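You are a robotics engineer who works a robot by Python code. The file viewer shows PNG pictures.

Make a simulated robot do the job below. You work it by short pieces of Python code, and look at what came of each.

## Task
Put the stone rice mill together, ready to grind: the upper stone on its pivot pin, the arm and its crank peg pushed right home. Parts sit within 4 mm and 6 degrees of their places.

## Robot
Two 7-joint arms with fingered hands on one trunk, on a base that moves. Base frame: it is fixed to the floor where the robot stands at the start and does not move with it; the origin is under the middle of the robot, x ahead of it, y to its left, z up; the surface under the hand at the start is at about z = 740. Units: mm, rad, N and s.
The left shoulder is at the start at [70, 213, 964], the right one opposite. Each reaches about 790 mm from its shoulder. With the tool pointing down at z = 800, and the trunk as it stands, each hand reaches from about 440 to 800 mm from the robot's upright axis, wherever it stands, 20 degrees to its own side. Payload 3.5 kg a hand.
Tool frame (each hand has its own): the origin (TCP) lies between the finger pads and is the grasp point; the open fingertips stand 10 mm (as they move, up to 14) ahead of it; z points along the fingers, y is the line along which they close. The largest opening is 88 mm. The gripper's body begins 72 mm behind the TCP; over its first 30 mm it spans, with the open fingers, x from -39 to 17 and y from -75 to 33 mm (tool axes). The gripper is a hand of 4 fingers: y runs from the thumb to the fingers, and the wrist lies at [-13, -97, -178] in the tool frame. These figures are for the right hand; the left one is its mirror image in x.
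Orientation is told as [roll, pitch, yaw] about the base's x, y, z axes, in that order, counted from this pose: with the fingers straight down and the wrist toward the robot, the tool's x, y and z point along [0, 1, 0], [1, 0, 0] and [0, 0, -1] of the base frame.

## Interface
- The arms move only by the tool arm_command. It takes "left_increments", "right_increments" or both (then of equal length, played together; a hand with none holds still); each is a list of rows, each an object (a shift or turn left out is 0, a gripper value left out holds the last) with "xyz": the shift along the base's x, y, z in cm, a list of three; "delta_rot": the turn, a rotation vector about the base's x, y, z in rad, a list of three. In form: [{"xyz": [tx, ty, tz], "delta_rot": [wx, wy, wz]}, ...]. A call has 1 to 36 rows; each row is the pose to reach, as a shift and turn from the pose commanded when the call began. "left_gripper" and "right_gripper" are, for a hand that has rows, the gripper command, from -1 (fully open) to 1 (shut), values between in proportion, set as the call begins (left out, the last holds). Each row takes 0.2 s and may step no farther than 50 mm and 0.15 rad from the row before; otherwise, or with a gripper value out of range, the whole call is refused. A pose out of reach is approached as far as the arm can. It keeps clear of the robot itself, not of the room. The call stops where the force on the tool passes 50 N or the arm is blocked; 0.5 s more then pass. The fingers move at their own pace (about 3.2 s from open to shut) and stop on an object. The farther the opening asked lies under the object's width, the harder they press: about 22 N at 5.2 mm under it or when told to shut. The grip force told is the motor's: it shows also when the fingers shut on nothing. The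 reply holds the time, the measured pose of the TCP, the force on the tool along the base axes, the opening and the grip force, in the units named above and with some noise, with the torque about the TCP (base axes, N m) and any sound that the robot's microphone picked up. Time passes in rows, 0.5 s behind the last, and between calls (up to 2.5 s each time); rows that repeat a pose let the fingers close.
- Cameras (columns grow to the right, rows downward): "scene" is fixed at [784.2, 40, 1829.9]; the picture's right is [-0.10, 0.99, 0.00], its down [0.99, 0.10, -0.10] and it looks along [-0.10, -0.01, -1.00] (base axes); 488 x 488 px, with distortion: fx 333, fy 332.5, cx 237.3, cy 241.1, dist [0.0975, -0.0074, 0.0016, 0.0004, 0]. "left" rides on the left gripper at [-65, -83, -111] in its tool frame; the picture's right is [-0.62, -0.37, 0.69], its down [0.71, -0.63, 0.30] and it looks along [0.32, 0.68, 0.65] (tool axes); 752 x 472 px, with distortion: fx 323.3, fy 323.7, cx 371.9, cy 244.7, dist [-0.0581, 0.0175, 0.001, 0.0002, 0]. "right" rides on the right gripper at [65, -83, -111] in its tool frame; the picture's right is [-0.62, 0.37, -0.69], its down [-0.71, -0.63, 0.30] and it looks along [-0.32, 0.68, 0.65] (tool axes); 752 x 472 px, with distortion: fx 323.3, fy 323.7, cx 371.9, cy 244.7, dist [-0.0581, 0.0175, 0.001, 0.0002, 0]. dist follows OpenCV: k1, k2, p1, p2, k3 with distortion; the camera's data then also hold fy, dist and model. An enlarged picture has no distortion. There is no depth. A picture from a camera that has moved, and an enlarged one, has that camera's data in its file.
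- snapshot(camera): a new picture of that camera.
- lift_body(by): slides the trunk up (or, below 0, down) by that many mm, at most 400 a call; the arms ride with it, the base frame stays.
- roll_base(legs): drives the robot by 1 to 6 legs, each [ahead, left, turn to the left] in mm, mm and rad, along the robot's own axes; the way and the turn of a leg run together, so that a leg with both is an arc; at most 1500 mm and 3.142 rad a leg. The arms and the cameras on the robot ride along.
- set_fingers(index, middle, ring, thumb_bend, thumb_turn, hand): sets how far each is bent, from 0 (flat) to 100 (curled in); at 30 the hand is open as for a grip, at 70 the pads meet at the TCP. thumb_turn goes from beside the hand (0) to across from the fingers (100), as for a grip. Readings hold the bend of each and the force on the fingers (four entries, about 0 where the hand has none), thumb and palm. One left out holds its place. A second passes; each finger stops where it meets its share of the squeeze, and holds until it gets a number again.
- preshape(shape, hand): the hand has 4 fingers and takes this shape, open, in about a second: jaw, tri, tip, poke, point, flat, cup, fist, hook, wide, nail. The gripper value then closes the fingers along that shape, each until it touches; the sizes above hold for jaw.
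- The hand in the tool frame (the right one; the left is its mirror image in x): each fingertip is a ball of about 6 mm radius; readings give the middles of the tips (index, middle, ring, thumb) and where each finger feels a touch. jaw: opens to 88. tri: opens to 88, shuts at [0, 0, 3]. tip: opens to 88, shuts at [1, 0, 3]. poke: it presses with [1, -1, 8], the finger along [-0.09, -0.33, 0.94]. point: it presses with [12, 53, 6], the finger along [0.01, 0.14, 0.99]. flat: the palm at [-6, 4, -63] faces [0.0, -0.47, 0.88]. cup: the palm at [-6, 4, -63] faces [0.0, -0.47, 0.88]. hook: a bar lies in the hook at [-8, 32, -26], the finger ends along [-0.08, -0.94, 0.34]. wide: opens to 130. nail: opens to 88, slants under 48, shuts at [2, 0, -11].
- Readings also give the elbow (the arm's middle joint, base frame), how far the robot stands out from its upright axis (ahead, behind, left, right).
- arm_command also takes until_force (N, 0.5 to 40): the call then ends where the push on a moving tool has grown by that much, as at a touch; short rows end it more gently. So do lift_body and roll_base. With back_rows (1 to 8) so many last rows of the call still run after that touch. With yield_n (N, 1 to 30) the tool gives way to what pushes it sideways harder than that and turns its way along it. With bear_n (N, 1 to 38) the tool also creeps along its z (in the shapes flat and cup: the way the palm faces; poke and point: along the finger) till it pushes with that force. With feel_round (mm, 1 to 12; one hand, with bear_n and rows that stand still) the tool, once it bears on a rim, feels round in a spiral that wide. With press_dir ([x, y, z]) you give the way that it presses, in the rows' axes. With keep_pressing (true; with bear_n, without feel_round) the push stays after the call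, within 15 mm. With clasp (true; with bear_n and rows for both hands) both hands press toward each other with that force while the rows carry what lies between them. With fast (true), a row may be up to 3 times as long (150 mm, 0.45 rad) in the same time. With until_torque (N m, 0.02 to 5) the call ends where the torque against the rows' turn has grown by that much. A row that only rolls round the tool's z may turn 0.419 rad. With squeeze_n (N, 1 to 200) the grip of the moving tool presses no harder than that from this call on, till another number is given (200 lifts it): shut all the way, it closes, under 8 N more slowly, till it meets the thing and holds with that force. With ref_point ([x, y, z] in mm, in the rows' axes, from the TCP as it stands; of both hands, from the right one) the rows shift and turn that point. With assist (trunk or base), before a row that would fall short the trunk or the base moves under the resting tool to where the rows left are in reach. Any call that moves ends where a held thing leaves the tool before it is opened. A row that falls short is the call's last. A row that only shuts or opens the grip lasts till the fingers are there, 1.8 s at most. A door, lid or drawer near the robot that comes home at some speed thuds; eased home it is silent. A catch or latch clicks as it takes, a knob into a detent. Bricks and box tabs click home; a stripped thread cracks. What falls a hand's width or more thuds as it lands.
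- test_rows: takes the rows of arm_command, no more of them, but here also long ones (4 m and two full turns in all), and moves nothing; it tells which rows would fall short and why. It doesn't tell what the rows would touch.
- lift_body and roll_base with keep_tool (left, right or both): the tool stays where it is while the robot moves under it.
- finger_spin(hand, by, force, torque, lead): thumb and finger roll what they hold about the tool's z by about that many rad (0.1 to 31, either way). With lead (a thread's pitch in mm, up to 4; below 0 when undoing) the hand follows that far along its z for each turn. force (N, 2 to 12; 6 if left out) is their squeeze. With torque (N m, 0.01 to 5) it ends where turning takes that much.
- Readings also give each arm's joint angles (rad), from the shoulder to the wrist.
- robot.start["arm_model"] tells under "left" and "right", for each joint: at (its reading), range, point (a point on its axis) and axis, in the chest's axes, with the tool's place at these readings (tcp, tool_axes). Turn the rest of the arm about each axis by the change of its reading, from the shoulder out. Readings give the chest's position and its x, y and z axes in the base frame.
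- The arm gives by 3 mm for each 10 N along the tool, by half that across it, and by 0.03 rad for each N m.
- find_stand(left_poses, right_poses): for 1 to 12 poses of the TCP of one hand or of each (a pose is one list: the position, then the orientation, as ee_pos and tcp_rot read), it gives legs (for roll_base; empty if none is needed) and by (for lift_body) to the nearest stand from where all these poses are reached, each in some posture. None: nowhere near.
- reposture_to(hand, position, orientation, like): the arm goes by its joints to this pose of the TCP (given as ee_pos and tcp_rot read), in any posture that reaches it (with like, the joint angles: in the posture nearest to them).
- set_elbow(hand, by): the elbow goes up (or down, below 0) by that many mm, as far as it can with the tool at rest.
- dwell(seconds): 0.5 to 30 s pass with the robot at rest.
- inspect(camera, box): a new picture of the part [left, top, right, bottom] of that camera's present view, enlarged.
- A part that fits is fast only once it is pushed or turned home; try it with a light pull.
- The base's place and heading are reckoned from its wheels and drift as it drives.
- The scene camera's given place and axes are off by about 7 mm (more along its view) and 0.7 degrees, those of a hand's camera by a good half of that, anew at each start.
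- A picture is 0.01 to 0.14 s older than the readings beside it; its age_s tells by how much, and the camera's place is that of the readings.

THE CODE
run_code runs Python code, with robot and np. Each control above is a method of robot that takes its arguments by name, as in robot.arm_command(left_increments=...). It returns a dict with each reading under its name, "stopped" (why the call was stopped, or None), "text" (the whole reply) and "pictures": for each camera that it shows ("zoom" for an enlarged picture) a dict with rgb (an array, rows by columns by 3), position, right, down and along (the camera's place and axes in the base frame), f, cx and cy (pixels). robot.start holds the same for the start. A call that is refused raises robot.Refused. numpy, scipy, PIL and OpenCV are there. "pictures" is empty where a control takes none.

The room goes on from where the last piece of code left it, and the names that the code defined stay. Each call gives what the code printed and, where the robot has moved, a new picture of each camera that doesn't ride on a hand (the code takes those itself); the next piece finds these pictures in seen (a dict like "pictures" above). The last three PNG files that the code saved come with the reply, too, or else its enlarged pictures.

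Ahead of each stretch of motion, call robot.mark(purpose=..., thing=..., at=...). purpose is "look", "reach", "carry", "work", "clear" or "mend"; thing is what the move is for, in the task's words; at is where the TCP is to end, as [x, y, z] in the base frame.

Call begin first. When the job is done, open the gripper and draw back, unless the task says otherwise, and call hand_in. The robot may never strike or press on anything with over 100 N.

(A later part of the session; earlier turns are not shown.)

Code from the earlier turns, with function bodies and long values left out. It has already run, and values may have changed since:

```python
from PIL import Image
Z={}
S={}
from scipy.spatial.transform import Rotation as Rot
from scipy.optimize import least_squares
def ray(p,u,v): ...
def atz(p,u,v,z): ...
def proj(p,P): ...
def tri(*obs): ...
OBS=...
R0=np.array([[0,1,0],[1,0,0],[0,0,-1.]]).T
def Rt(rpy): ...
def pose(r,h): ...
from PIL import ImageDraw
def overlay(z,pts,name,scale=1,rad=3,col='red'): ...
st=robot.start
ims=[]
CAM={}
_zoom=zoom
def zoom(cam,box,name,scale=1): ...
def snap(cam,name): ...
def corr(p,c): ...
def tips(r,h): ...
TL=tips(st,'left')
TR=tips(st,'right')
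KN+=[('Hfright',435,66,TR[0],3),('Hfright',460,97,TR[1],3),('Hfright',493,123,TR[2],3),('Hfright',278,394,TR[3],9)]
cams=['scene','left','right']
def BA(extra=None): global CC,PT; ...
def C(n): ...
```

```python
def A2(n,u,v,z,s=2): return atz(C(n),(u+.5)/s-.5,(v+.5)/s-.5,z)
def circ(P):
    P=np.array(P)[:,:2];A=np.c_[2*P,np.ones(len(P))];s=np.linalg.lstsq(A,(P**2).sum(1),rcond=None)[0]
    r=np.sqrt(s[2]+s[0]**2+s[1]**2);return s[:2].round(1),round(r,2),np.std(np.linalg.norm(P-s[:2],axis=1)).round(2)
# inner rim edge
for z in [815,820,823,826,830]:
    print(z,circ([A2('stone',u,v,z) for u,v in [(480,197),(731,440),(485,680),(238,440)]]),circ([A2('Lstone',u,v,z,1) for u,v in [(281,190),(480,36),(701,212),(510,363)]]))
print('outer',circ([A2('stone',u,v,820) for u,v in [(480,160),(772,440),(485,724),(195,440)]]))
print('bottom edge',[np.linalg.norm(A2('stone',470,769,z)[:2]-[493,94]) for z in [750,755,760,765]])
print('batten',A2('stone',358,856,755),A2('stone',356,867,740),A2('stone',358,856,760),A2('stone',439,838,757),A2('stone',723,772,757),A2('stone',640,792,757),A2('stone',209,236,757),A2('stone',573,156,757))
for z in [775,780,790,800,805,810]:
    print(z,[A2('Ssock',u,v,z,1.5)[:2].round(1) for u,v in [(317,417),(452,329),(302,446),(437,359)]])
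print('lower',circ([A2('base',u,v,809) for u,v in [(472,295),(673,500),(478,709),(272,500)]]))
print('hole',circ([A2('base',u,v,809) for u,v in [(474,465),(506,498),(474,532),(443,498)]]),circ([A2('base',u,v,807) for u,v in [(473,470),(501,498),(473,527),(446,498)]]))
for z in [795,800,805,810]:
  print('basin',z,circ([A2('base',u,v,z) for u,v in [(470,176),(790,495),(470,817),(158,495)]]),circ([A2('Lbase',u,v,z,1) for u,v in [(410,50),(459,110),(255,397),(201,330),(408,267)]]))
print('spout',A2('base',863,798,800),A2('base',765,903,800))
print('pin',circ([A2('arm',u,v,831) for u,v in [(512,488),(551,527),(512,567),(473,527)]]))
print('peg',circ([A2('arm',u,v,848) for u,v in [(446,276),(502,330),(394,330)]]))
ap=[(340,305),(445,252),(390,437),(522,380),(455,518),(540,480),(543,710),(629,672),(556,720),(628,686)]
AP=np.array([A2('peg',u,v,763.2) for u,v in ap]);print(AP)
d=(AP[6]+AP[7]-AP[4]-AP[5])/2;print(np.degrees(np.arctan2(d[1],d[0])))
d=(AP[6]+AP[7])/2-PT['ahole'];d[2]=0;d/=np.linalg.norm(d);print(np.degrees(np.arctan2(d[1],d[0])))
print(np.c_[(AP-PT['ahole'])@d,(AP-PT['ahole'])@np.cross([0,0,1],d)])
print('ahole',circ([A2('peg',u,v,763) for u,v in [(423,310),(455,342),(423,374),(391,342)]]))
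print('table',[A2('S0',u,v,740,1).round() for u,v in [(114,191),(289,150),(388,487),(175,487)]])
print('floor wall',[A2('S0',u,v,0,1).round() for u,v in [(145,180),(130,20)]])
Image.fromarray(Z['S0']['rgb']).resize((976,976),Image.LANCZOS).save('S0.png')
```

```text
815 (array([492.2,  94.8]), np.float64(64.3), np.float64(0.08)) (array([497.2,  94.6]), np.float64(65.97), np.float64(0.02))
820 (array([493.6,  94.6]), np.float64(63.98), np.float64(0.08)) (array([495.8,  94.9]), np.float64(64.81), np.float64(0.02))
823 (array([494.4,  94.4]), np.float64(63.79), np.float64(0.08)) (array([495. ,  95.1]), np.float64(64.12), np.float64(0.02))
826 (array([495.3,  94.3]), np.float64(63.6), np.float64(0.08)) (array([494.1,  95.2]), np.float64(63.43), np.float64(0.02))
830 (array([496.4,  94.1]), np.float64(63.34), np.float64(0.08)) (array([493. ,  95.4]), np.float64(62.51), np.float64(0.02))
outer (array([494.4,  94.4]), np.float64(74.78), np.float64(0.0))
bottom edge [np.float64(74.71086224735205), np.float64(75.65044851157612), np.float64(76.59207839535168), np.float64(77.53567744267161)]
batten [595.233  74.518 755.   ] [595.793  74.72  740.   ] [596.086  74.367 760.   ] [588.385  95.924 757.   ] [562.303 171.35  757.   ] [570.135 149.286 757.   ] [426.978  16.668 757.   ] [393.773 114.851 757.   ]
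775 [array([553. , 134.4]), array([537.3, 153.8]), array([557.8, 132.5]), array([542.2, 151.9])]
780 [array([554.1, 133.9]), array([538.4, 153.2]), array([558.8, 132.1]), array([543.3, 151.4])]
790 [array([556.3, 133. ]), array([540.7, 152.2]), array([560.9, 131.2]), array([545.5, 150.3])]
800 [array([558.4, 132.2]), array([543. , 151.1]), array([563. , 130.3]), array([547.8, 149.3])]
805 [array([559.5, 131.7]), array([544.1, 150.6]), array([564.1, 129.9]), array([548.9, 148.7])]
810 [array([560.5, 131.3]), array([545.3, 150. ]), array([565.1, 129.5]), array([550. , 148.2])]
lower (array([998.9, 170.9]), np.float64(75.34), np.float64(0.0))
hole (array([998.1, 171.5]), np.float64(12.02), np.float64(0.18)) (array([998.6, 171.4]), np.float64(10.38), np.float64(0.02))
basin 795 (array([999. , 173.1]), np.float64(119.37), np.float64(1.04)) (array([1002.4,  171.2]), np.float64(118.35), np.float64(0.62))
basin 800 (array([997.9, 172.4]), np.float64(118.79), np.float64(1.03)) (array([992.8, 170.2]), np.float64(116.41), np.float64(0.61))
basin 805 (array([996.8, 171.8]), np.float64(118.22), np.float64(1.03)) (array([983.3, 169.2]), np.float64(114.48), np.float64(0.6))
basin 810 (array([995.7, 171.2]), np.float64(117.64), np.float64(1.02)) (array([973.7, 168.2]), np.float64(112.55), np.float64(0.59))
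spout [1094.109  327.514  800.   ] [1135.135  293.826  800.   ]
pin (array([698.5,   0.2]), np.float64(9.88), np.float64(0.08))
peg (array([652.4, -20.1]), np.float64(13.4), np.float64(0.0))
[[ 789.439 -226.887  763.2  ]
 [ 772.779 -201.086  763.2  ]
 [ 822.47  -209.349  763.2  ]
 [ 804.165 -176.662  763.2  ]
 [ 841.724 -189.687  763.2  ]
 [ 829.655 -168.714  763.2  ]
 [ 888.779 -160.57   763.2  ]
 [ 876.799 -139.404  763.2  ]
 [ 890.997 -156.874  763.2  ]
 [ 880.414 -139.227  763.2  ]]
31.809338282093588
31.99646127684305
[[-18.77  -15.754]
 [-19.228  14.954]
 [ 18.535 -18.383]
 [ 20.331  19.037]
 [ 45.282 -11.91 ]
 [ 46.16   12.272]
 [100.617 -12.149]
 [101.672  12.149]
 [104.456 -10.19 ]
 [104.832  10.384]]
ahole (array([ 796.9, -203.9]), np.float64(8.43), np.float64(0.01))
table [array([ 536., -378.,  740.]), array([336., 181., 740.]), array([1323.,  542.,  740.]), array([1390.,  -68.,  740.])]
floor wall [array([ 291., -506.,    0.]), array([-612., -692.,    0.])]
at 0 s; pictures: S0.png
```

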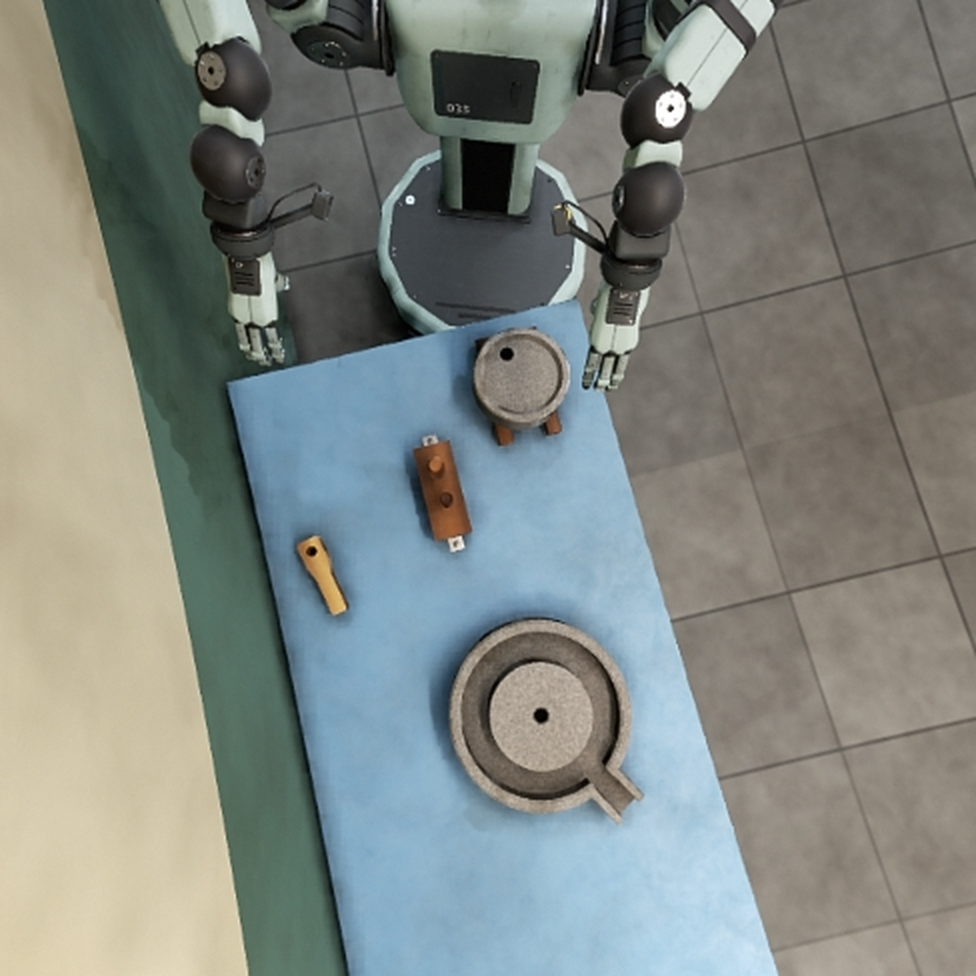

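```python
AM=st['arm_model']
def FK(h,q):
    m=AM[h];R=np.eye(3);t=np.zeros(3);pts=[]
    for a,p,q0,qi in zip(m['axis'],m['point'],m['at'],q):
        a=np.array(a)/np.linalg.norm(a);p=np.array(p)
        pts.append(R@p+t)
        Ri=Rot.from_rotvec(a*(qi-q0)).as_matrix()
        t=R@(p-Ri@p)+t;R=R@Ri
    return R@np.array(m['tcp'])+t,R@np.array(m['tool_axes']).T,np.array(pts)
def Rz(d): return Rot.from_euler('z',d,degrees=True).as_matrix()
def Ry(d): return Rot.from_euler('y',d,degrees=True).as_matrix()
def Rx(d): return Rot.from_euler('x',d,degrees=True).as_matrix()
def IK(h,P,R,q0=None,w=3):
    rg=np.array(AM[h]['range']);mid=rg.mean(1);hw=(rg[:,1]-rg[:,0])/2
    if q0 is None:q0=np.array(AM[h]['at'])
    def f(q):
        p,r,_=FK(h,q)
        return np.r_[p-P,300*Rot.from_matrix(r@R.T).as_rotvec(),w*((q-mid)/hw)**3,0.5*(q-q0)]
    s=least_squares(f,np.clip(q0,rg[:,0]+1e-3,rg[:,1]-1e-3),bounds=(rg[:,0],rg[:,1]))
    return s.x,np.linalg.norm(s.fun[:6])
def T2B(u,v,z=0): return Rz(20)@np.array([u,v,z],float)
def B2T(P): return Rz(-20)@np.array(P,float)
def chk(h,stand,zc,P,R,q0=None,lab=''):
    c=T2B(stand[0],stand[1],zc);H=Rz(stand[2]+20)
    q,e=IK(h,H.T@(P-c)-[5,0,0],H.T@R,q0)
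    pts=FK(h,q)[2]
    print(lab,h,'err %.1f'%e,q.round(2),'elbow',(pts[3]+[0,0,zc]).round(),'tcp',(H.T@(P-c)+[0,0,zc]).round());return q
def Rclasp(h,head,tilt):
    # palm normal toward the other hand, fingers ahead and tilted down
    n=np.array([0,-.47,.88]);n/=np.linalg.norm(n);f=np.array([0,n[2],-n[1]])
    N=np.array([0,1. if h=='right' else -1,0]);F=Ry(tilt)@np.array([1.,0,0])
    return Rz(head)@np.c_[F,N,np.cross(F,N)]@np.c_[f,n,np.cross(f,n)].T
def Pclasp(h,c,head,tilt,r=75):
    R=Rclasp(h,head,tilt);palm=np.array([-6 if h=='right' else 6,4,-63.])
    return c+Rz(head)@np.array([0,-r if h=='right' else r,0])-R@palm,R
STONE=np.array([494.6,94.7,800]);MILL=np.array([998.5,171.3,809]);PIN=PT['pin'].copy();PEG=PT['peg'].copy()
for zc in [1100,1180]:
    sA=(740,340,-120);print('zc',zc)
    q=chk('left',sA,zc,PIN-[0,0,15],Rz(-80)@R0,lab='pin')
    q=chk('left',sA,zc,MILL+[0,0,30],Rz(-60)@R0,q,lab='pinin')
    for h in ['left','right']:
        chk(h,sA,zc,*Pclasp(h,STONE,-100,10),q0=np.array([.3,.3,0,1.5,0,0,0]),lab='clasp')
        chk(h,(740,340,-62),zc,*Pclasp(h,MILL+[0,0,46],-35,10),q0=np.array([.3,.3,0,1.5,0,0,0]),lab='place')
    q=chk('left',(700,335,-125),zc,PT['ahole']+[6,4,-12],Rz(-58)@R0,lab='arm')
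    for s in [(700,335,-125),(740,340,-90),(900,400,-100)]:
        chk('left',s,zc,MILL+Rz(104)@np.array([135,0,35]),Rz(104-270)@R0,q,lab='armin')
for z in [100,200,300]:
    print(z,[A2('S0',u,v,z).round()[:2] for u,v in [(378,245),(585,235),(410,325),(570,295),(410,170),(550,170)]])
zoom('left',[130,10,370,200],'Lroom');zoom('scene',[170,60,310,200],'Srobot');
```

```text
zc 1100
pin left err 0.0 [2.11 0.37 0.55 1.86 0.77 0.36 0.14] elbow [ 321.  306. 1224.] tcp [543. 217. 819.]
pinin left err 0.0 [ 2.26  0.26 -1.02  2.32 -0.72  0.55 -0.18] elbow [ 291.  314. 1267.] tcp [322. 483. 839.]
clasp left err 0.0 [ 0.77  0.64  1.38  1.8  -0.87  0.5  -0.71] elbow [241. 367. 915.] tcp [512.  17. 801.]
place left err 0.0 [ 1.23  0.48  1.09  1.64 -0.75  0.81 -0.25] elbow [321. 325. 996.] tcp [605.   3. 856.]
clasp right err 0.0 [ 0.77  0.64  1.38  1.8  -0.87  0.5  -0.7 ] elbow [ 240. -367.  916.] tcp [512. -18. 801.]
place right err 0.0 [ 1.33  0.61  1.    1.58 -0.62  0.42 -0.08] elbow [ 313. -361. 1026.] tcp [609. -32. 856.]
arm left err 0.0 [ 1.61  0.34  0.22  0.69  0.49 -0.25  0.13] elbow [ 349.  305. 1083.] tcp [661. 446. 751.]
armin left err 0.0 [ 2.58  0.84 -1.58  1.96 -1.14 -0.74 -2.17] elbow [ 160.  452. 1249.] tcp [134. 473. 844.]
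armin left err 0.0 [ 2.34  0.36 -0.43  1.92 -0.75 -0.66 -1.85] elbow [ 281.  328. 1271.] tcp [386. 271. 844.]
armin left err 0.0 [ 2.35  0.4  -0.07  1.98 -0.45 -0.45 -1.65] elbow [ 280.  329. 1271.] tcp [420. 187. 844.]
zc 1180
pin left err 0.0 [1.87 0.36 0.56 1.73 0.7  0.49 0.08] elbow [ 344.  303. 1239.] tcp [543. 217. 819.]
pinin left err 0.0 [ 2.07  0.45 -0.78  2.19 -0.58  0.73 -0.15] elbow [ 303.  359. 1286.] tcp [322. 483. 839.]
clasp left err 0.0 [ 0.63  0.52  1.4   1.47 -0.88  0.31 -0.62] elbow [223. 335. 959.] tcp [512.  17. 801.]
place left err 0.0 [ 1.    0.38  1.15  1.35 -0.82  0.63 -0.29] elbow [ 300.  299. 1017.] tcp [605.   3. 856.]
clasp right err 0.0 [ 0.63  0.52  1.4   1.47 -0.88  0.3  -0.62] elbow [ 223. -335.  959.] tcp [512. -18. 801.]
place right err 0.0 [ 1.08  0.5   1.08  1.3  -0.7   0.27 -0.12] elbow [ 301. -333. 1043.] tcp [609. -32. 856.]
arm left err 4.0 [ 1.21  0.25 -0.41  0.21  0.   -0.5   0.85] elbow [ 324.  297. 1057.] tcp [661. 446. 751.]
armin left err 0.0 [ 2.36  1.04 -1.33  1.84 -1.09 -0.59 -2.21] elbow [ 161.  482. 1264.] tcp [134. 473. 844.]
armin left err 0.0 [ 2.07  0.4  -0.35  1.8  -0.75 -0.53 -1.91] elbow [ 316.  336. 1286.] tcp [386. 271. 844.]
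armin left err 113.2 [ 1.1   0.31  0.54  0.03 -1.47 -1.36 -0.56] elbow [ 311.  290. 1029.] tcp [420. 187. 844.]
100 [array([ -20., -284.]), array([-105.,  264.]), array([ 188., -176.]), array([ 63., 240.]), array([-234., -221.]), array([-274.,  154.])]
200 [array([  26., -265.]), array([-54., 251.]), array([ 222., -163.]), array([104., 228.]), array([-176., -206.]), array([-213.,  147.])]
300 [array([  73., -246.]), array([ -3., 238.]), array([ 256., -151.]), array([146., 217.]), array([-117., -190.]), array([-152.,  141.])]
at 0 s; pictures: Lroom.png, Srobot.png
```

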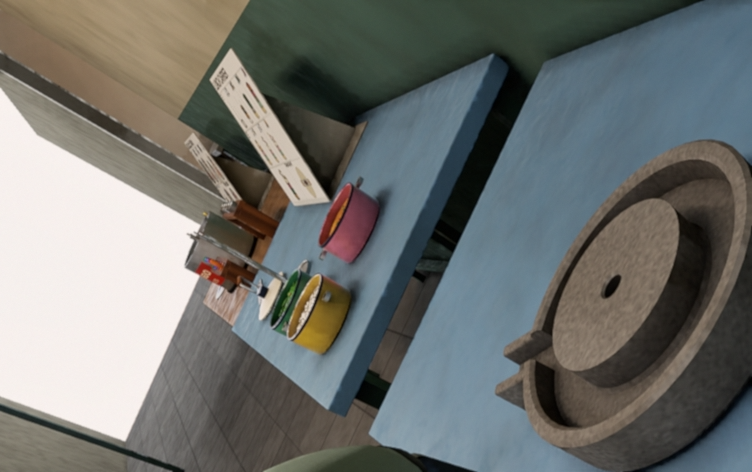

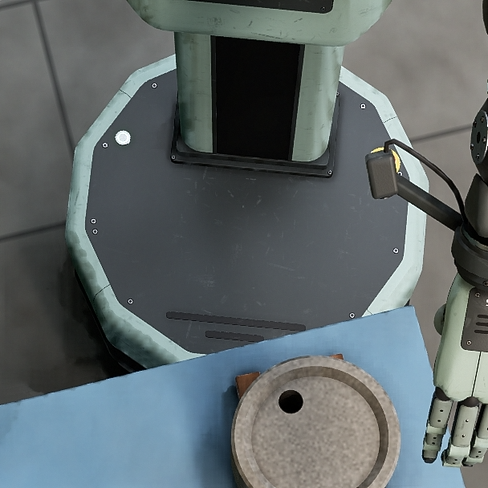

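```python
last=st
def leg(p0,p1):
    th=p1[2]-p0[2];d=Rz(-np.degrees(p0[2]))[:2,:2]@(np.array(p1[:2])-np.array(p0[:2]))
    if abs(th)>1e-4:
        V=np.array([[np.sin(th),-(1-np.cos(th))],[1-np.cos(th),np.sin(th)]])/th;d=np.linalg.solve(V,d)
    return [float(d[0]),float(d[1]),float(th)]
def stand(u,v,h): p=T2B(u,v);return [p[0],p[1],np.radians(h+20)]
def show(r,hs=('left','right')):
    global last;last=r
    print('t',r['time_s'],'stopped:',r['stopped'],'base',r.get('robot x, y, heading'),'chest',r.get('chest position'))
    for h in hs: print(' ',h,r[h+'_ee_pos'],r[h+'_tcp_rot'],'F',r[h+'_wrist_force'],'T',r[h+'_torque'],'w',r[h+'_gripper_width'],'g',r[h+'_grasp_force'],'ff',r[h+'_finger forces'],'q',r[h+'_joint angles'])
    for k in r:
        if k not in st: print('  ',k,r[k])
    print('  >',r['text'].strip().split('\n')[-1])
w=[st['robot x, y, heading'],stand(270,385,-65),stand(740,345,-120)]
legs=[leg(a,b) for a,b in zip(w,w[1:])];print(legs)
robot.mark(purpose='reach',thing='pivot pin',at=[663,57,993])
r=robot.roll_base(legs=legs);show(r)
snap('left','L1');snap('right','R1');
```

```text
[[-62.01815059851565, 482.53686786595813, -0.7873981633974483], [20.228585990147128, 489.8910915130667, -0.9599310885968813]]
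t 5.6 stopped: None base [581.7, 571.2, -1.791] chest [582.7, 564.8, 963.2]
  left [646.9, 41.8, 993.3] [0.001, 0.002, -1.788] F [-0.3, -0.4, 0.3] T [0.0, -0.02, 0.01] w 87.5 g 0.0 ff [0.0, 0.1, 0.0, 0.0, 0.0, 0.0] q [2.965, 0.323, 0.499, 1.866, 0.654, -0.478, -0.195]
  right [253.7, 120.3, 990.6] [0.001, 0.002, -1.789] F [-0.6, 0.6, -0.4] T [-0.01, 0.01, -0.03] w 87.7 g 0.0 ff [0.0, 0.0, 0.0, 0.1, 0.1, 0.0] q [2.965, 0.422, 0.421, 1.836, 0.67, -0.469, -0.34]
  > chest axes: [[-0.2155, -0.9765, -0.0024], [0.9765, -0.2155, 0.0008], [-0.0013, -0.0022, 1.0]]
at 6 s; pictures: scene, L1.png, R1.png
```

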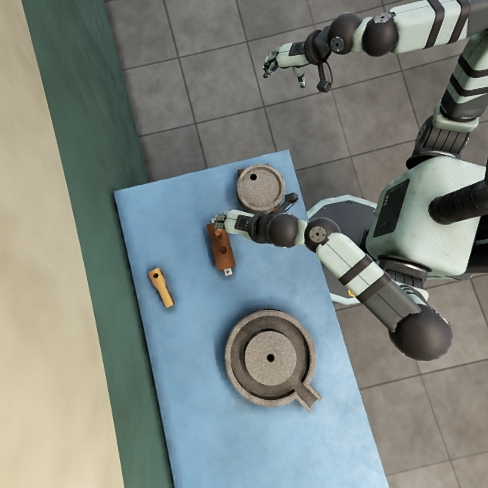

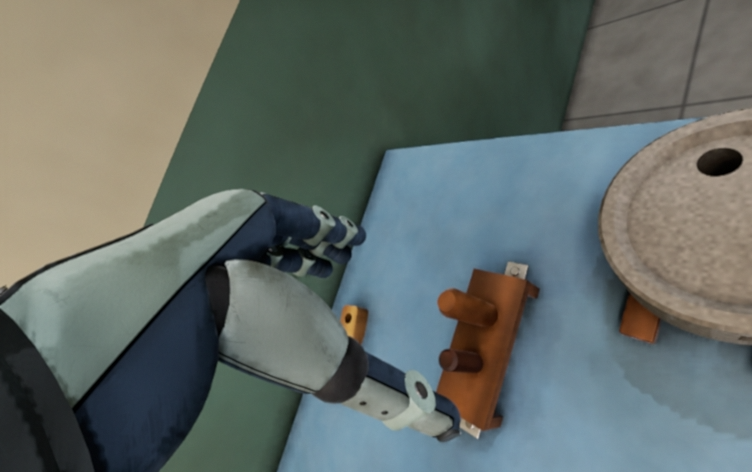

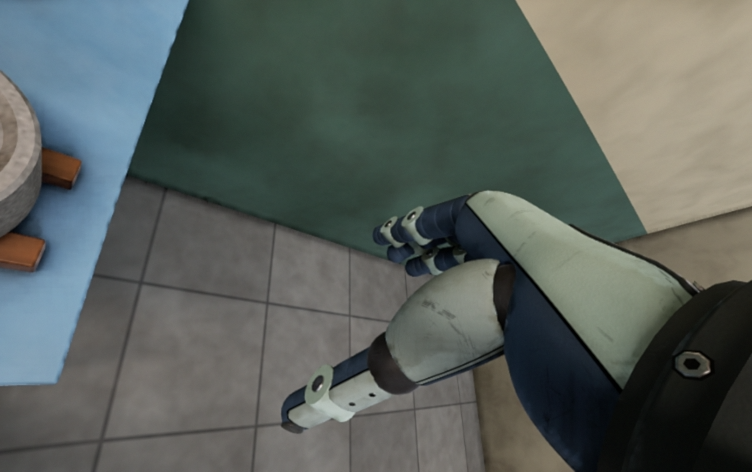

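```python
r1=last
z=zoom('left',[330,250,640,445],'Lrack1')
overlay(C('Lrack1'),np.array([PT[k] for k in PT]),'Lrack1',1.5)
print({k:proj(C('Lrack1'),PT[k])[0].round() for k in PT})
ims=[]
for h,b in [('left',[200,198,245,243]),('right',[255,40,300,85])]:
    z=zoom('scene',b,'Sf1'+h)
    T=tips(r1,h)
    print(proj(C('Sf1'+h),T));ims.append(overlay(C('Sf1'+h),T,'tmp'))
zoom('left',[540,230,752,363],'Lstone1')
Image.fromarray(np.hstack([np.array(i) for i in ims])).save('both.png')
overlay(C('Lrack1'),np.array([PT[k] for k in PT]),'Lrack1',1.5);
```

```text
{'rNR': array([336.,  36.]), 'rNL': array([462.,  63.]), 'rFL': array([357., 420.]), 'rFR': array([242., 346.]), 'screw': array([432.,  42.]), 'peg': array([270., 110.]), 'pin': array([270., 248.]), 'bhole': array([ 138., 1406.]), 'feed': array([ 938., -220.]), 'ahole': array([ 44., 152.]), 'foot': array([493.,  85.]), 'tabL': array([465.,  30.]), 'tabR': array([418.,  21.])}
[[234.23  210.984]
 [210.698 267.821]
 [189.835 324.875]
 [631.689 364.778]]
[[121.074 385.116]
 [131.262 337.117]
 [155.202 276.72 ]
 [518.173 484.078]]
at 6 s; pictures: Lstone1.png, both.png, Lrack1.png
```

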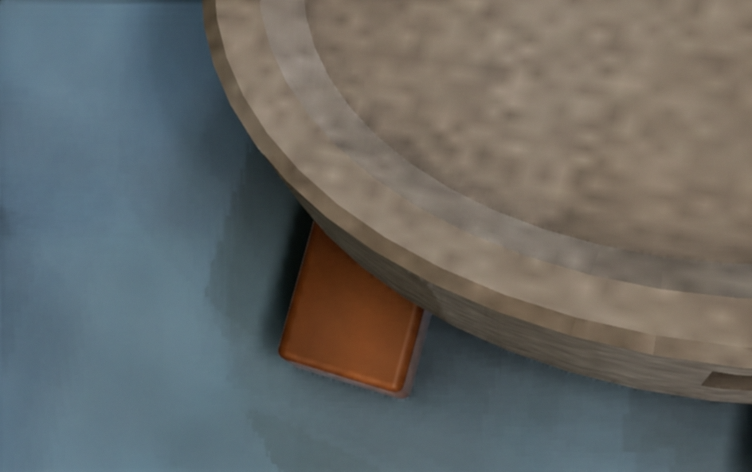

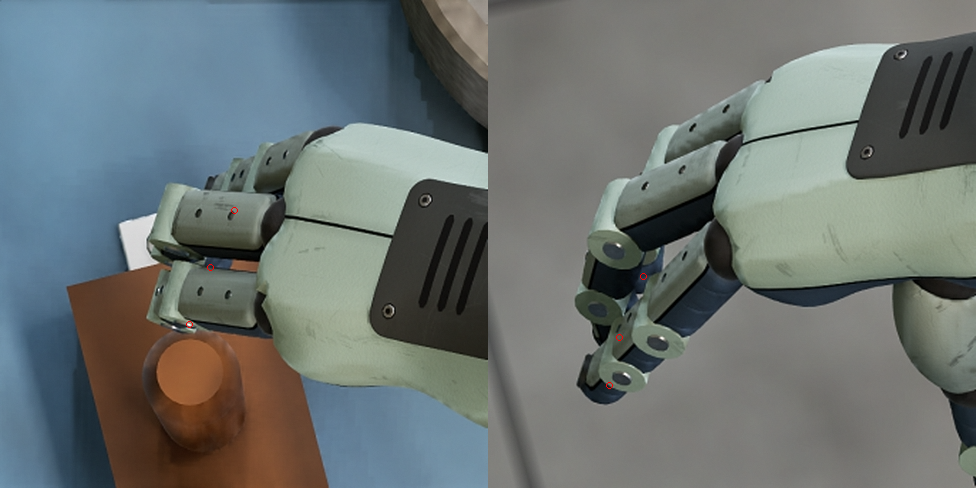

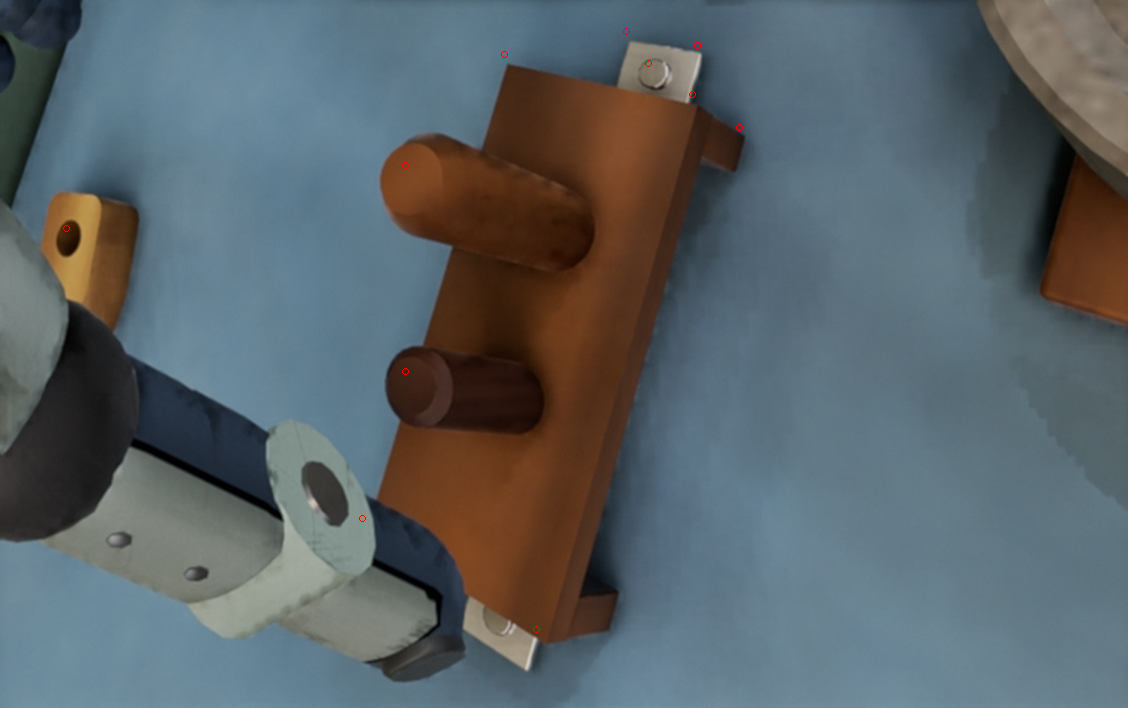

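```python
STD={n:0 for n in Z}
for n in ['L1','R1','Lrack1','Lstone1','Sf1left','Sf1right']: STD[n]=1
CUR=1;STP={0:np.zeros(3),1:np.r_[r1['robot x, y, heading'][:2],0]}
def zoom(cam,box,name,scale=1):
    CAM[name]=cam;STD[name]=CUR;return _zoom(cam,[int(round(b)) for b in box],name,scale)
_snap=snap
def snap(cam,name): STD[name]=CUR;return _snap(cam,name)
def add(n,s=1,**kw):
    for k,(u,v) in kw.items():
        OBS.setdefault(k,[]);OBS[k]=[o for o in OBS[k] if o[0]!=n]+[(n,(u+.5)/s-.5,(v+.5)/s-.5)]
DR={0:np.zeros(4),1:np.zeros(4)}
def o2w(P,s=None,d=None):
    s=CUR if s is None else s;d=DR[s] if d is None else d
    return (np.array(P)-STP[s])@Rz(np.degrees(d[3]*1e-3)).T+STP[s]+d[:3]
def w2o(P):
    d=DR[CUR];return (np.array(P)-STP[CUR]-d[:3])@Rz(np.degrees(d[3]*1e-3))+STP[CUR]
def dR(): return Rz(np.degrees(DR[CUR][3]*1e-3))
def camw(n,c,dr):
    q=corr(Z[n],c[CAM[n]])
    if CAM[n]!='scene':
        s=STD[n];R=Rz(np.degrees(dr[s][3]*1e-3));q['position']=o2w(q['position'],s,dr[s])
        for k in ['right','down','along']: q[k]=R@q[k]
    return q
def C(n): return camw(n,CC,DR)
def BA(extra=None,verbose=True):
    global CC,PT,DR
    keys=[k for k in OBS if len(OBS[k])>1];ns=len(STP)-1;n0=18+4*ns
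    X0=np.array([tri(*[(C(n),u,v) for n,u,v in OBS[k]])[0] for k in keys])
    def unp(x):
        c={n:x[6*i:6*i+6]*np.array([1,1,1,1e-3,1e-3,1e-3]) for i,n in enumerate(cams)}
        dr={0:np.zeros(4)};dr.update({i+1:x[18+4*i:22+4*i] for i in range(ns)})
        return c,dr,dict(zip(keys,x[n0:].reshape(-1,3)))
    def res(x):
        c,dr,D=unp(x);out=[]
        out+=list(c['scene']/np.array([5,5,9,.009,.009,.009]))
        for h in cams[1:]: out+=list(c[h]/np.array([3,3,4,.005,.005,.005]))
        for i in range(ns): out+=list(dr[i+1]/[15,15,.5,15])
        cache={}
        def cz(n):
            if n not in cache: cache[n]=camw(n,c,dr)
            return cache[n]
        for k in keys:
            for n,u,v in OBS[k]: out+=list((proj(cz(n),D[k])[0]-[u,v])/1.5)
        for n,u,v,P,s in KN: out+=list((proj(cz(n),o2w(P,STD[n],dr[STD[n]]))[0]-[u,v])/s)
        zz=[D[k][2] for k in ['rNR','rNL','rFL','rFR']];out+=list((np.array(zz)-np.mean(zz))/0.3)
        if extra: out+=extra(D,cz)
        return np.array(out)
    s=least_squares(res,np.r_[np.zeros(n0),X0.ravel()])
    CC,DR,PT=unp(s.x)
    sd=np.sqrt(np.diag(np.linalg.inv(s.jac.T@s.jac)))
    print('cost',s.cost,len(s.fun));print(s.x[:18].reshape(3,6));print(DR,sd[18:n0])
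    if verbose:
      for k,e in zip(keys,sd[n0:].reshape(-1,3)): print(k,PT[k].round(1),e.round(1),[np.round(proj(C(n),PT[k])[0]-[u,v]).astype(int).tolist() for n,u,v in OBS[k]])
add('Lrack1',1.5,rNR=(508,65),rNL=(697,105),rFL=(543,643),screw=(653,73),peg=(412,178),pin=(411,387),ahole=(68,238),foot=(745,135),tabL=(702,52),tabR=(630,42))
add('L1',feed=(719,162),tcR=(386,151));add('S0',2,tcR=(228,381),tcL=(579,299));add('R1',tcL=(57,383))
KN+=[('Sf1right',115,383,tips(r1,'right')[0],5)]
BA()
print(w2o(PT['pin']),w2o(PT['bhole']))
```

```text
cost 13.22946448239263 146
[[ 3.015 -5.126  5.358 11.499  8.852  1.384]
 [ 2.611 -1.209  4.728 -0.815  1.549  2.77 ]
 [ 0.924  0.004 -0.596 -2.479 -1.7    2.749]]
{0: array([0., 0., 0., 0.]), 1: array([ 1.176, -3.027,  0.073, -4.88 ])} [1.893 1.179 0.463 2.643]
rNR [621.3 -63.3 778.7] [1.  0.7 1.8] [[0, 1], [0, 1], [0, 0], [0, -1]]
rNL [600.4  -7.5 778.6] [0.9 0.6 1.8] [[-1, -1], [0, 0], [0, -1], [1, 0]]
rFL [741.8  43.9 778.6] [1.3 0.8 1.8] [[0, -1], [0, 0], [0, 1], [0, 1]]
rFR [762.2 -11.6 778.6] [1.4 0.9 1.8] [[0, 0], [0, 0]]
screw [599.6 -39.5 744.8] [1.  0.7 2. ] [[0, 1], [0, 0], [0, 0], [0, 0]]
peg [652.6 -19.7 857.3] [1.  0.6 1.4] [[1, 1], [1, 0], [0, 0], [-1, 0]]
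pin [698.7   0.3 834.2] [1.1 0.7 1.5] [[-1, 1], [0, 0], [0, 0], [0, 0]]
bhole [998.2 171.5 808.5] [2.7 1.5 2.5] [[0, 0], [0, 0]]
feed [463.4  69.5 815.3] [0.8 0.8 2.1] [[0, 0], [0, 0], [0, 0]]
ahole [ 797.  -203.7  762.9] [1.7 1.1 2. ] [[0, 0], [0, 0], [0, 0]]
foot [601.2  -7.4 739.8] [1.  0.7 2.1] [[1, 0], [0, -1], [0, 1]]
tabL [586.6 -31.9 741.2] [0.9 0.7 2.1] [[0, 0], [0, -1], [-1, 0], [0, 1]]
tabR [594.6 -53.7 741.4] [0.9 0.7 2.1] [[0, 0], [-1, 0], [0, 1], [0, -1]]
tcR [ 537.  -380.1  738.4] [3.  7.1 7.1] [[0, -1], [0, 1]]
tcL [333.2 180.  741.8] [ 1.7  1.7 12.9] [[0, 0], [0, 0]]
[700.331   3.898 834.099] [998.981 176.534 808.397]
at 6 s; pictures: none, as the robot has not moved
```

```python
from scipy.interpolate import PchipInterpolator
def path(P0,Rr0,wps):
    Ps=[P0]+[np.array(w[0],float) for w in wps];rv=[np.zeros(3)]+[Rot.from_matrix(w[1]@Rr0.T).as_rotvec() for w in wps]
    d=[0]+[max(np.linalg.norm(Ps[i+1]-Ps[i]),330*np.linalg.norm(rv[i+1]-rv[i]),1e-3) for i in range(len(wps))]
    s=np.cumsum(d);L=s[-1];s/=L
    f=PchipInterpolator(s,np.c_[np.array(Ps)-P0,np.array(rv)]);return f,L
def ease(n):
    t=(np.arange(n)+.5)/n;v=np.minimum(1,np.minimum(t,1-t)/.25);return np.cumsum(v)/v.sum()
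def mk(a): return [dict(xyz=[float(x)/10 for x in r[:3]],delta_rot=[float(x) for x in r[3:]]) for r in a]
def okrows(a):
    a=np.vstack([np.zeros(6),a]);R=Rot.from_rotvec(a[:,3:])
    return np.linalg.norm(np.diff(a[:,:3],axis=0),axis=1).max()<48 and (R[1:]*R[:-1].inv()).magnitude().max()<.145
def plan(step=38,nmin=2,**hw):
    F={h:path(*pose(last,h),w) for h,w in hw.items()}
    n=max(nmin,int(np.ceil(max(L for f,L in F.values())/step/.75)))
    while not all(okrows(f(ease(n))) for f,L in F.values()): n+=1
    return {h+'_increments':mk(f(ease(n))) for h,(f,L) in F.items()}
def go(rows,**kw):
    r=robot.arm_command(**rows,**kw);show(r,[k.split('_')[0] for k in rows]);return r
def test(rows): print(len(list(rows.values())[0]),robot.test_rows(**rows)['text'])
def lin(h,d,n,rot=(0,0,0),hold=0):
    a=np.outer(np.r_[np.arange(1,n+1)/max(n,1),np.ones(hold)],np.r_[d,rot]);return {h+'_increments':mk(a)}
Rp=Rz(-75)@R0
Gp=w2o(PT['pin'])+[0,0,-9]-Rp@[2,0,0]
robot.mark(purpose='reach',thing='pivot pin',at=Gp.tolist())
r=robot.lift_body(by=140,keep_tool='both');show(r)
rows=plan(left=[(Gp+[0,0,35],Rp)]);test(rows)
go(rows,left_gripper=0.0)
print(last['left_fingertips'])
snap('left','L2')
def zat(cam,P,w,name,scale=1):
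    z=snap(cam,'_t');u,v=proj(C('_t'),P)[0];H,W=z['rgb'].shape[:2];h=w*H/W
    u=np.clip(u,w/2,W-w/2);v=np.clip(v,h/2,H-h/2)
    import os;os.remove('_t.png')
    return zoom(cam,[u-w/2,v-h/2,u+w/2,v+h/2],name,scale)
zat('left',PT['pin'],330,'Lpin2')
overlay(C('Lpin2'),np.vstack([[PT[k] for k in PT],o2w(tips(last,'left'))]),'Lpin2',1.5);
```

```text
t 8.4 stopped: None base [581.8, 571.2, -1.791] chest [583.7, 564.5, 1102.5]
  left [647.4, 41.4, 993.8] [-0.001, 0.002, -1.787] F [-0.1, -0.9, 0.5] T [-0.01, 0.05, -0.02] w 87.5 g 0.0 ff [0.0, 0.0, 0.0, 0.0, 0.0, 0.1] q [2.731, 0.356, 0.457, 2.108, 0.569, -0.033, -0.087]
  right [255.1, 119.7, 990.7] [0.001, 0.002, -1.787] F [0.1, -0.9, -0.1] T [0.0, -0.02, -0.02] w 87.7 g 0.0 ff [0.1, 0.0, 0.2, 0.0, 0.0, 0.1] q [2.738, 0.494, 0.37, 2.075, 0.564, -0.035, -0.264]
  > chest axes: [[-0.2154, -0.9765, -0.0027], [0.9765, -0.2154, 0.0002], [-0.0008, -0.0026, 1.0]]
6 every row is in reach
left fingertips at the last pose, as now bent (base frame): [[707.0, -44.0, 859.0], [721.0, -41.0, 858.0], [734.0, -38.0, 861.0], [687.0, 53.0, 860.0]]
t 10.0 stopped: None base [581.8, 571.2, -1.791] chest [583.6, 564.3, 1102.6]
  left [700.7, 4.8, 859.5] [0.001, 0.001, -1.306] F [0.3, 1.0, 0.1] T [-0.02, -0.02, 0.0] w 41.6 g 0.1 ff [0.0, 0.1, 0.1, 0.1, 0.1, 0.0] q [2.323, 0.223, 0.36, 1.981, 0.693, 0.232, 0.391]
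   left joints allow a turn about the tool's z of [4.363, -3.665]
  > chest axes: [[-0.2154, -0.9765, -0.0029], [0.9765, -0.2154, 0.0003], [-0.0009, -0.0028, 1.0]]
[[-4.8, 26.7, 3.8], [9.3, 28.7, 2.7], [23.2, 29.2, -0.2], [0.7, -26.2, 1.5]]
at 10 s; pictures: scene, L2.png, Lpin2.png
```

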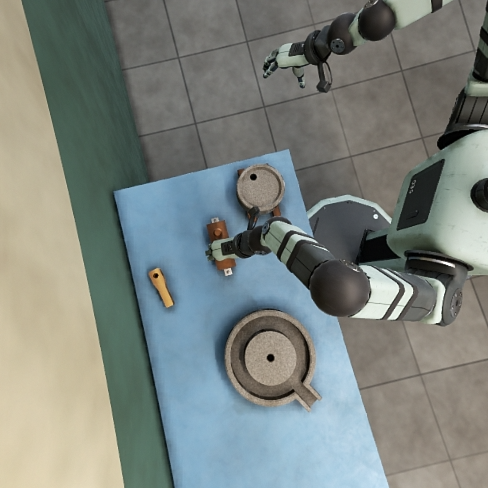

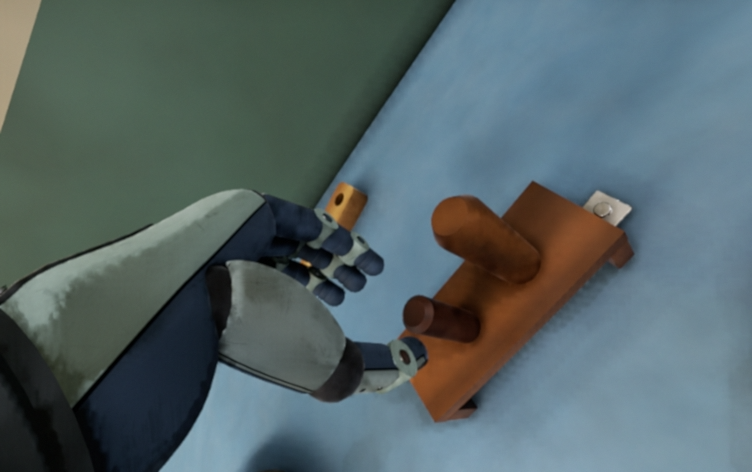

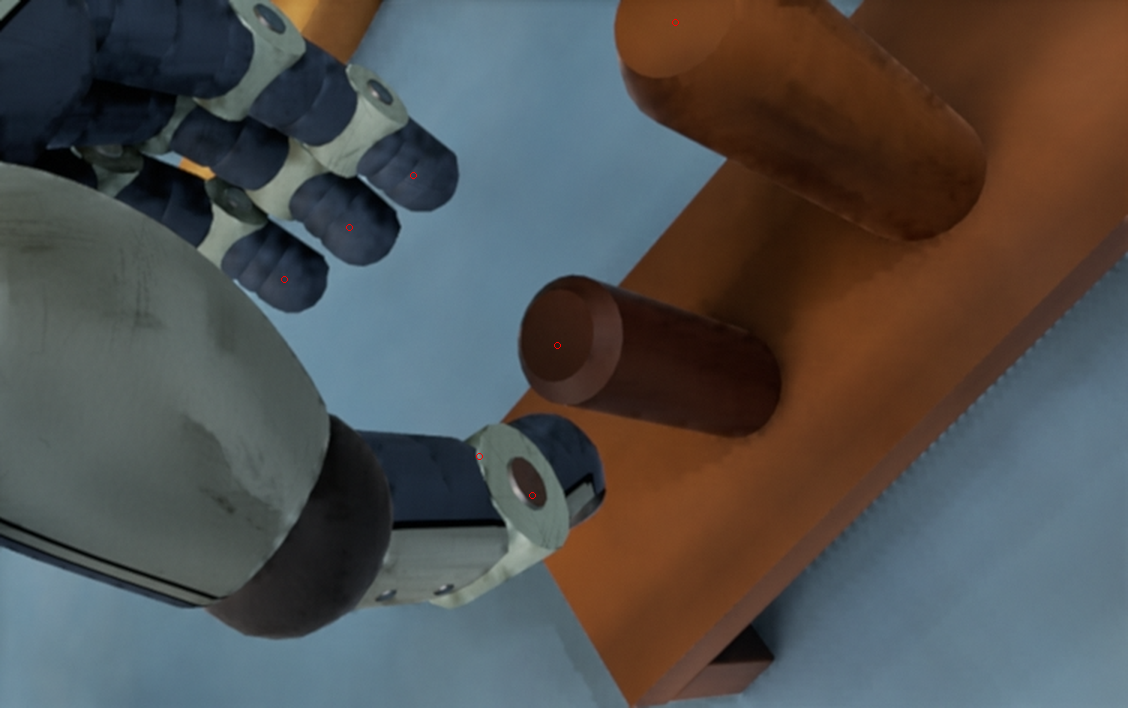

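```python
add('Lpin2',1.5,pin=(556,334),rFL=(634,709))
add('L2',rNR=(532,180),rNL=(625,231),screw=(604,209),peg=(449,215),ahole=(339,199))
BA()
Gp=w2o(PT['pin'])+[0,0,-9]-Rp@[2,0,0];print(Gp, w2o(A2('Lpin2',556,334,PT['pin'][2],1.5)))
```

```text
cost 18.08239850561184 160
[[ 2.211 -5.716  5.47  10.404  9.508  4.109]
 [ 2.514 -0.152  5.671  4.163  1.001  3.591]
 [ 0.925 -0.18  -0.505 -3.226 -1.588  4.291]]
{0: array([0., 0., 0., 0.]), 1: array([ 1.946, -1.788,  0.039, -5.118])} [1.712 0.878 0.442 2.41 ]
rNR [621.7 -63.3 778.8] [0.8 0.6 1.3] [[0, 1], [0, 1], [0, 0], [0, -1], [1, 1]]
rNL [601.   -7.3 778.6] [0.8 0.6 1.3] [[-1, -1], [0, 0], [0, -1], [0, -1], [1, 0]]
rFL [742.2  43.7 778.7] [1.1 0.7 1.4] [[0, -1], [0, 1], [0, 1], [1, 1], [-1, -1]]
rFR [762.6 -11.8 778.7] [1.2 0.8 1.4] [[0, 0], [0, 0]]
screw [600.  -39.3 744.8] [0.8 0.6 1.6] [[0, 1], [0, 0], [-1, 0], [0, 0], [-1, 0]]
peg [653.1 -19.7 857.2] [0.8 0.6 1.1] [[1, 1], [0, 0], [0, 0], [-1, -1], [1, 0]]
pin [699.1   0.1 834.5] [0.9 0.6 1.2] [[-1, 0], [0, 0], [0, 0], [-1, -2], [1, 1]]
bhole [998.9 170.2 809.7] [2.2 1.3 2.2] [[0, 0], [0, 0]]
feed [464.1  70.1 814.6] [0.6 0.6 1.9] [[0, 0], [0, 0], [0, 0]]
ahole [ 796.7 -204.   763.4] [1.5 1.  1.6] [[0, 0], [0, 0], [0, 0], [1, 1]]
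foot [601.8  -7.3 739.8] [0.8 0.6 1.6] [[1, 0], [0, -1], [0, 1]]
tabL [587.1 -31.7 741.1] [0.8 0.6 1.6] [[0, 0], [0, -1], [-1, 0], [0, 1]]
tabR [595.  -53.6 741.4] [0.8 0.6 1.6] [[0, 0], [-1, 0], [0, 1], [0, -1]]
tcR [ 536.3 -379.1  739.6] [3.  7.  6.9] [[0, 0], [0, 1]]
tcL [334.1 181.  741.2] [ 1.5  1.6 12.7] [[0, 0], [0, 0]]
[698.156   1.925 825.434] [700.125   2.117 834.434]
at 10 s; pictures: none, as the robot has not moved
```

```python
go(plan(left=[(Gp,Rp)],step=15))
r=go(lin('left',[0,0,0],0,hold=1),left_gripper=1.0)
print(r['text'])
zat('left',PT['pin']-[0,0,20],330,'Lpin3')
overlay(C('Lpin3'),np.vstack([[PT[k] for k in PT],o2w(tips(last,'left'))]),'Lpin3',1.5);
```

```text
t 11.8 stopped: None base [581.8, 571.2, -1.791] chest [583.4, 564.0, 1102.6]
  left [696.6, 1.5, 826.1] [0.003, 0.001, -1.307] F [-0.3, 0.1, -0.1] T [-0.02, -0.02, 0.02] w 43.4 g 0.1 ff [0.0, 0.0, 0.0, 0.0, 0.0, 0.0] q [2.222, 0.199, 0.351, 1.936, 0.674, 0.291, 0.408]
   left joints allow a turn about the tool's z of [4.363, -3.665]
  > chest axes: [[-0.2154, -0.9765, -0.0032], [0.9765, -0.2154, 0.0003], [-0.001, -0.003, 1.0]]
t 13.9 stopped: None base [581.8, 571.2, -1.791] chest [583.4, 564.0, 1102.6]
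  left [696.7, 1.6, 826.1] [0.003, 0.001, -1.307] F [0.3, 0.0, 0.5] T [-0.01, -0.02, 0.01] w 8.4 g 15.1 ff [0.0, 7.0, 1.7, 0.0, 10.2, 0.1] q [2.22, 0.199, 0.351, 1.936, 0.674, 0.291, 0.408]
   left_mean force [0.11, 0.0, 0.02]
   left_touch [None, [9.2, 9.5, 4.1], [19.1, 3.4, -0.3], [-0.7, -4.7, 0.7]]
   right_mean force [0.15, 0.0, 0.08]
   left joints allow a turn about the tool's z of [4.363, -3.665]
  > chest axes: [[-0.2154, -0.9765, -0.0032], [0.9765, -0.2154, 0.0003], [-0.001, -0.003, 1.0]]
time_s: 13.9
left_ee_pos: [696.7, 1.6, 826.1]
left_tcp_rot: [0.003, 0.001, -1.307]
left_wrist_force: [0.3, 0.0, 0.5]
left_mean force: [0.11, 0.0, 0.02]
left_torque: [-0.01, -0.02, 0.01]
left_gripper_width: 8.4
left_grasp_force: 15.1
left_shape: jaw
left_bend: [72.0, 63.0, 71.0, 64.0, 100.0]
left_finger forces: [0.0, 7.0, 1.7, 0.0, 10.2, 0.1]
left_fingertips: [[-5.4, -0.2, 0.1], [9.0, 13.4, 3.9], [22.8, 3.6, 0.3], [-1.2, -8.4, 0.9]]
left_touch: [-, [9.2, 9.5, 4.1], [19.1, 3.4, -0.3], [-0.7, -4.7, 0.7]]
left_joint angles: [2.22, 0.199, 0.351, 1.936, 0.674, 0.291, 0.408]
left_elbow: [769.1, 201.0, 1255.8]
right_ee_pos: [254.9, 119.6, 991.0]
right_tcp_rot: [0.001, 0.002, -1.787]
right_wrist_force: [0.9, 0.7, -0.2]
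right_mean force: [0.15, 0.0, 0.08]
right_torque: [0.03, -0.01, -0.01]
right_gripper_width: 87.7
right_grasp_force: 0.0
right_shape: jaw
right_bend: [30.0, 30.0, 30.0, 30.0, 97.0]
right_finger forces: [0.0, 0.0, 0.0, 0.0, 0.0, 0.1]
right_fingertips: [[4.8, 49.1, 2.4], [-8.2, 50.6, 3.1], [-22.8, 49.5, -0.1], [-0.5, -49.5, 0.8]]
right_joint angles: [2.742, 0.494, 0.37, 2.077, 0.564, -0.035, -0.264]
right_elbow: [205.3, 449.0, 1333.7]
left joints allow a turn about the tool's z of: [4.363, -3.665]
trunk travel left (down, up): [-667.0, 173.0]
robot x, y, heading: [581.8, 571.2, -1.791]
stands out: [572.0, 265.0, 323.0, 415.0]
chest position: [583.4, 564.0, 1102.6]
chest axes: [[-0.2154, -0.9765, -0.0032], [0.9765, -0.2154, 0.0003], [-0.001, -0.003, 1.0]]
at 14 s; pictures: scene, Lpin3.png
```

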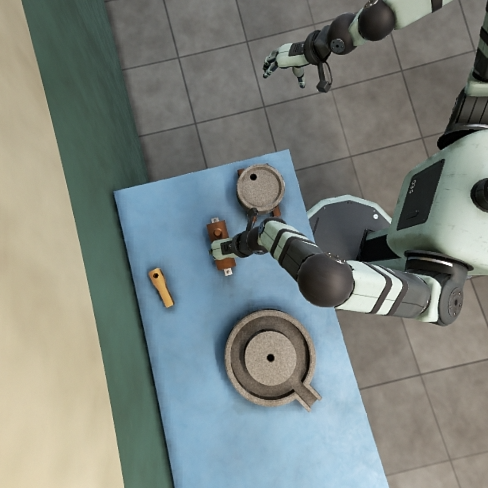

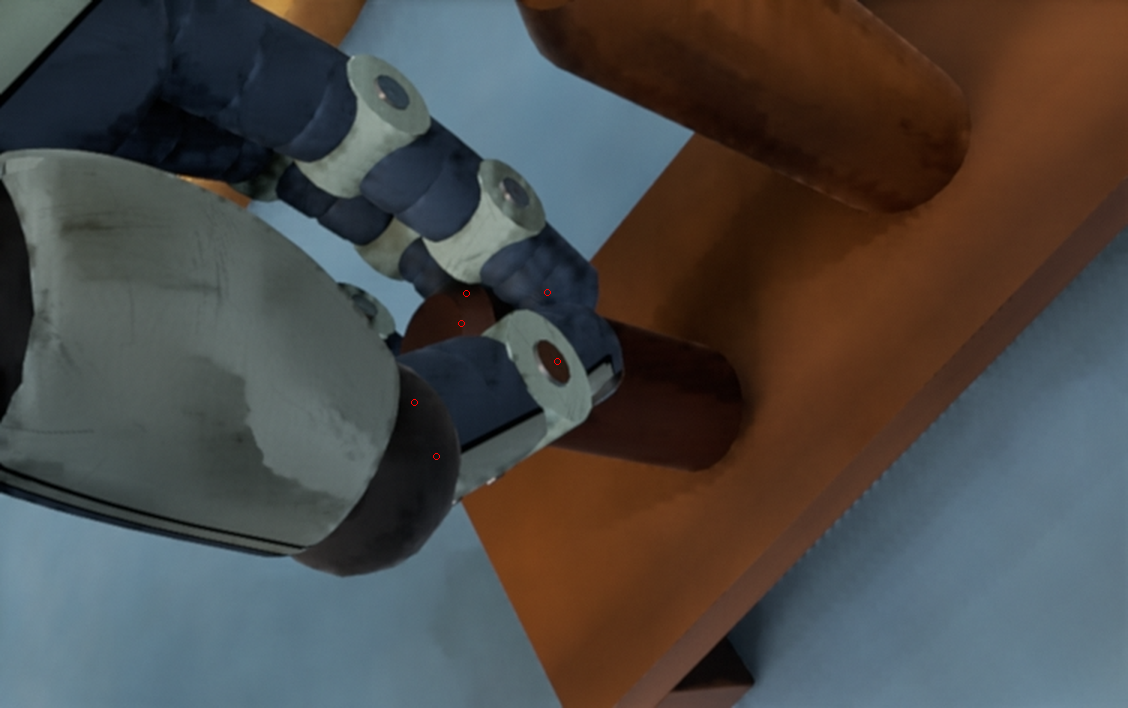

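```python
r=robot.snapshot(camera='left');print(r['text'])
zat('left',PT['pin']-[0,0,20],200,'Lpin3',1.5);
```

```text
taken
at 14 s; pictures: Lpin3.png
```

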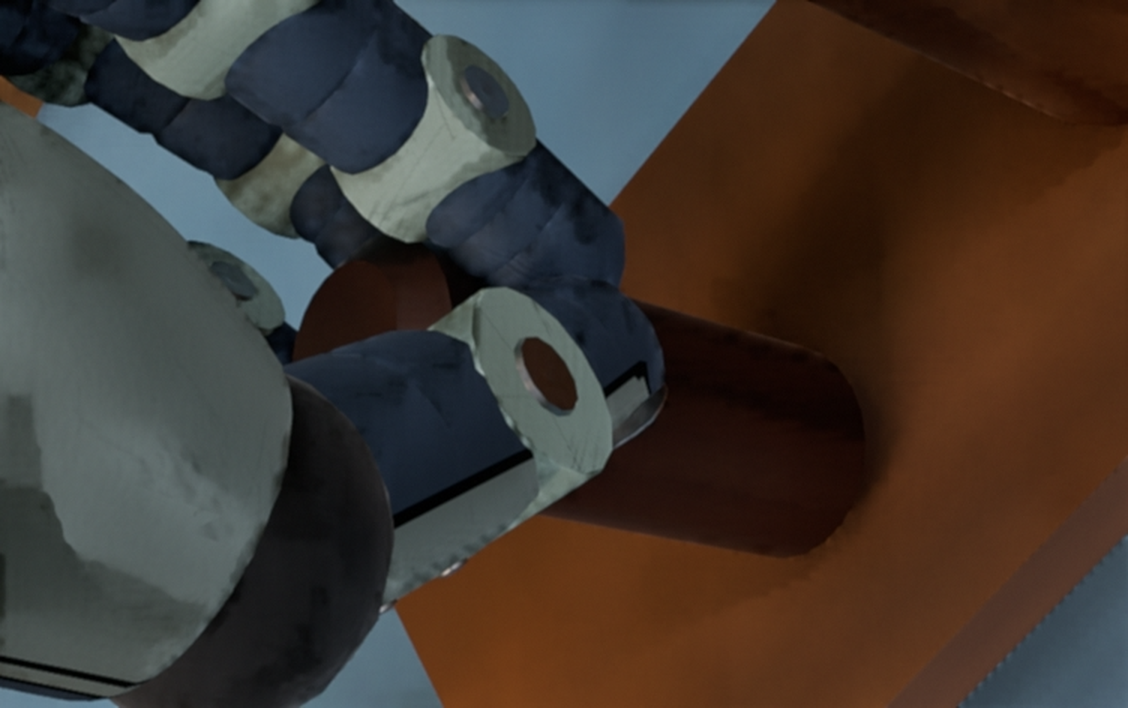

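```python
robot.mark(purpose='carry',thing='pivot pin',at=[995,180,835])
r=go(lin('left',[0,0,12],2))
print(r['left_fingertips'],r['left_bend'])
zat('left',PT['pin']-[0,0,10],260,'Lpin3',1.5);
```

```text
t 14.6 stopped: stopped in row 2 (left hand): the held thing left the tool; the commanded pose is now the measured one base [581.8, 571.2, -1.791] chest [583.5, 564.3, 1102.6]
  left [696.4, 3.8, 835.9] [0.003, -0.001, -1.307] F [-1.1, 0.1, -0.3] T [0.01, 0.03, -0.01] w 0.1 g 1.2 ff [0.0, 0.0, 0.0, 0.0, 0.0, 0.0] q [2.248, 0.202, 0.354, 1.95, 0.679, 0.276, 0.407]
   left joints allow a turn about the tool's z of [4.363, -3.665]
   stopped in row 2 (left hand) the held thing left the tool; the commanded pose is now the measured one
  > stopped in row 2 (left hand): the held thing left the tool; the commanded pose is now the measured one
[[-5.4, 3.4, 4.0], [8.8, 4.2, 3.4], [23.0, 1.9, 0.1], [0.1, -8.3, 2.2]] [70.0, 70.0, 71.0, 69.0, 100.0]
at 15 s; pictures: scene, Lpin3.png
```

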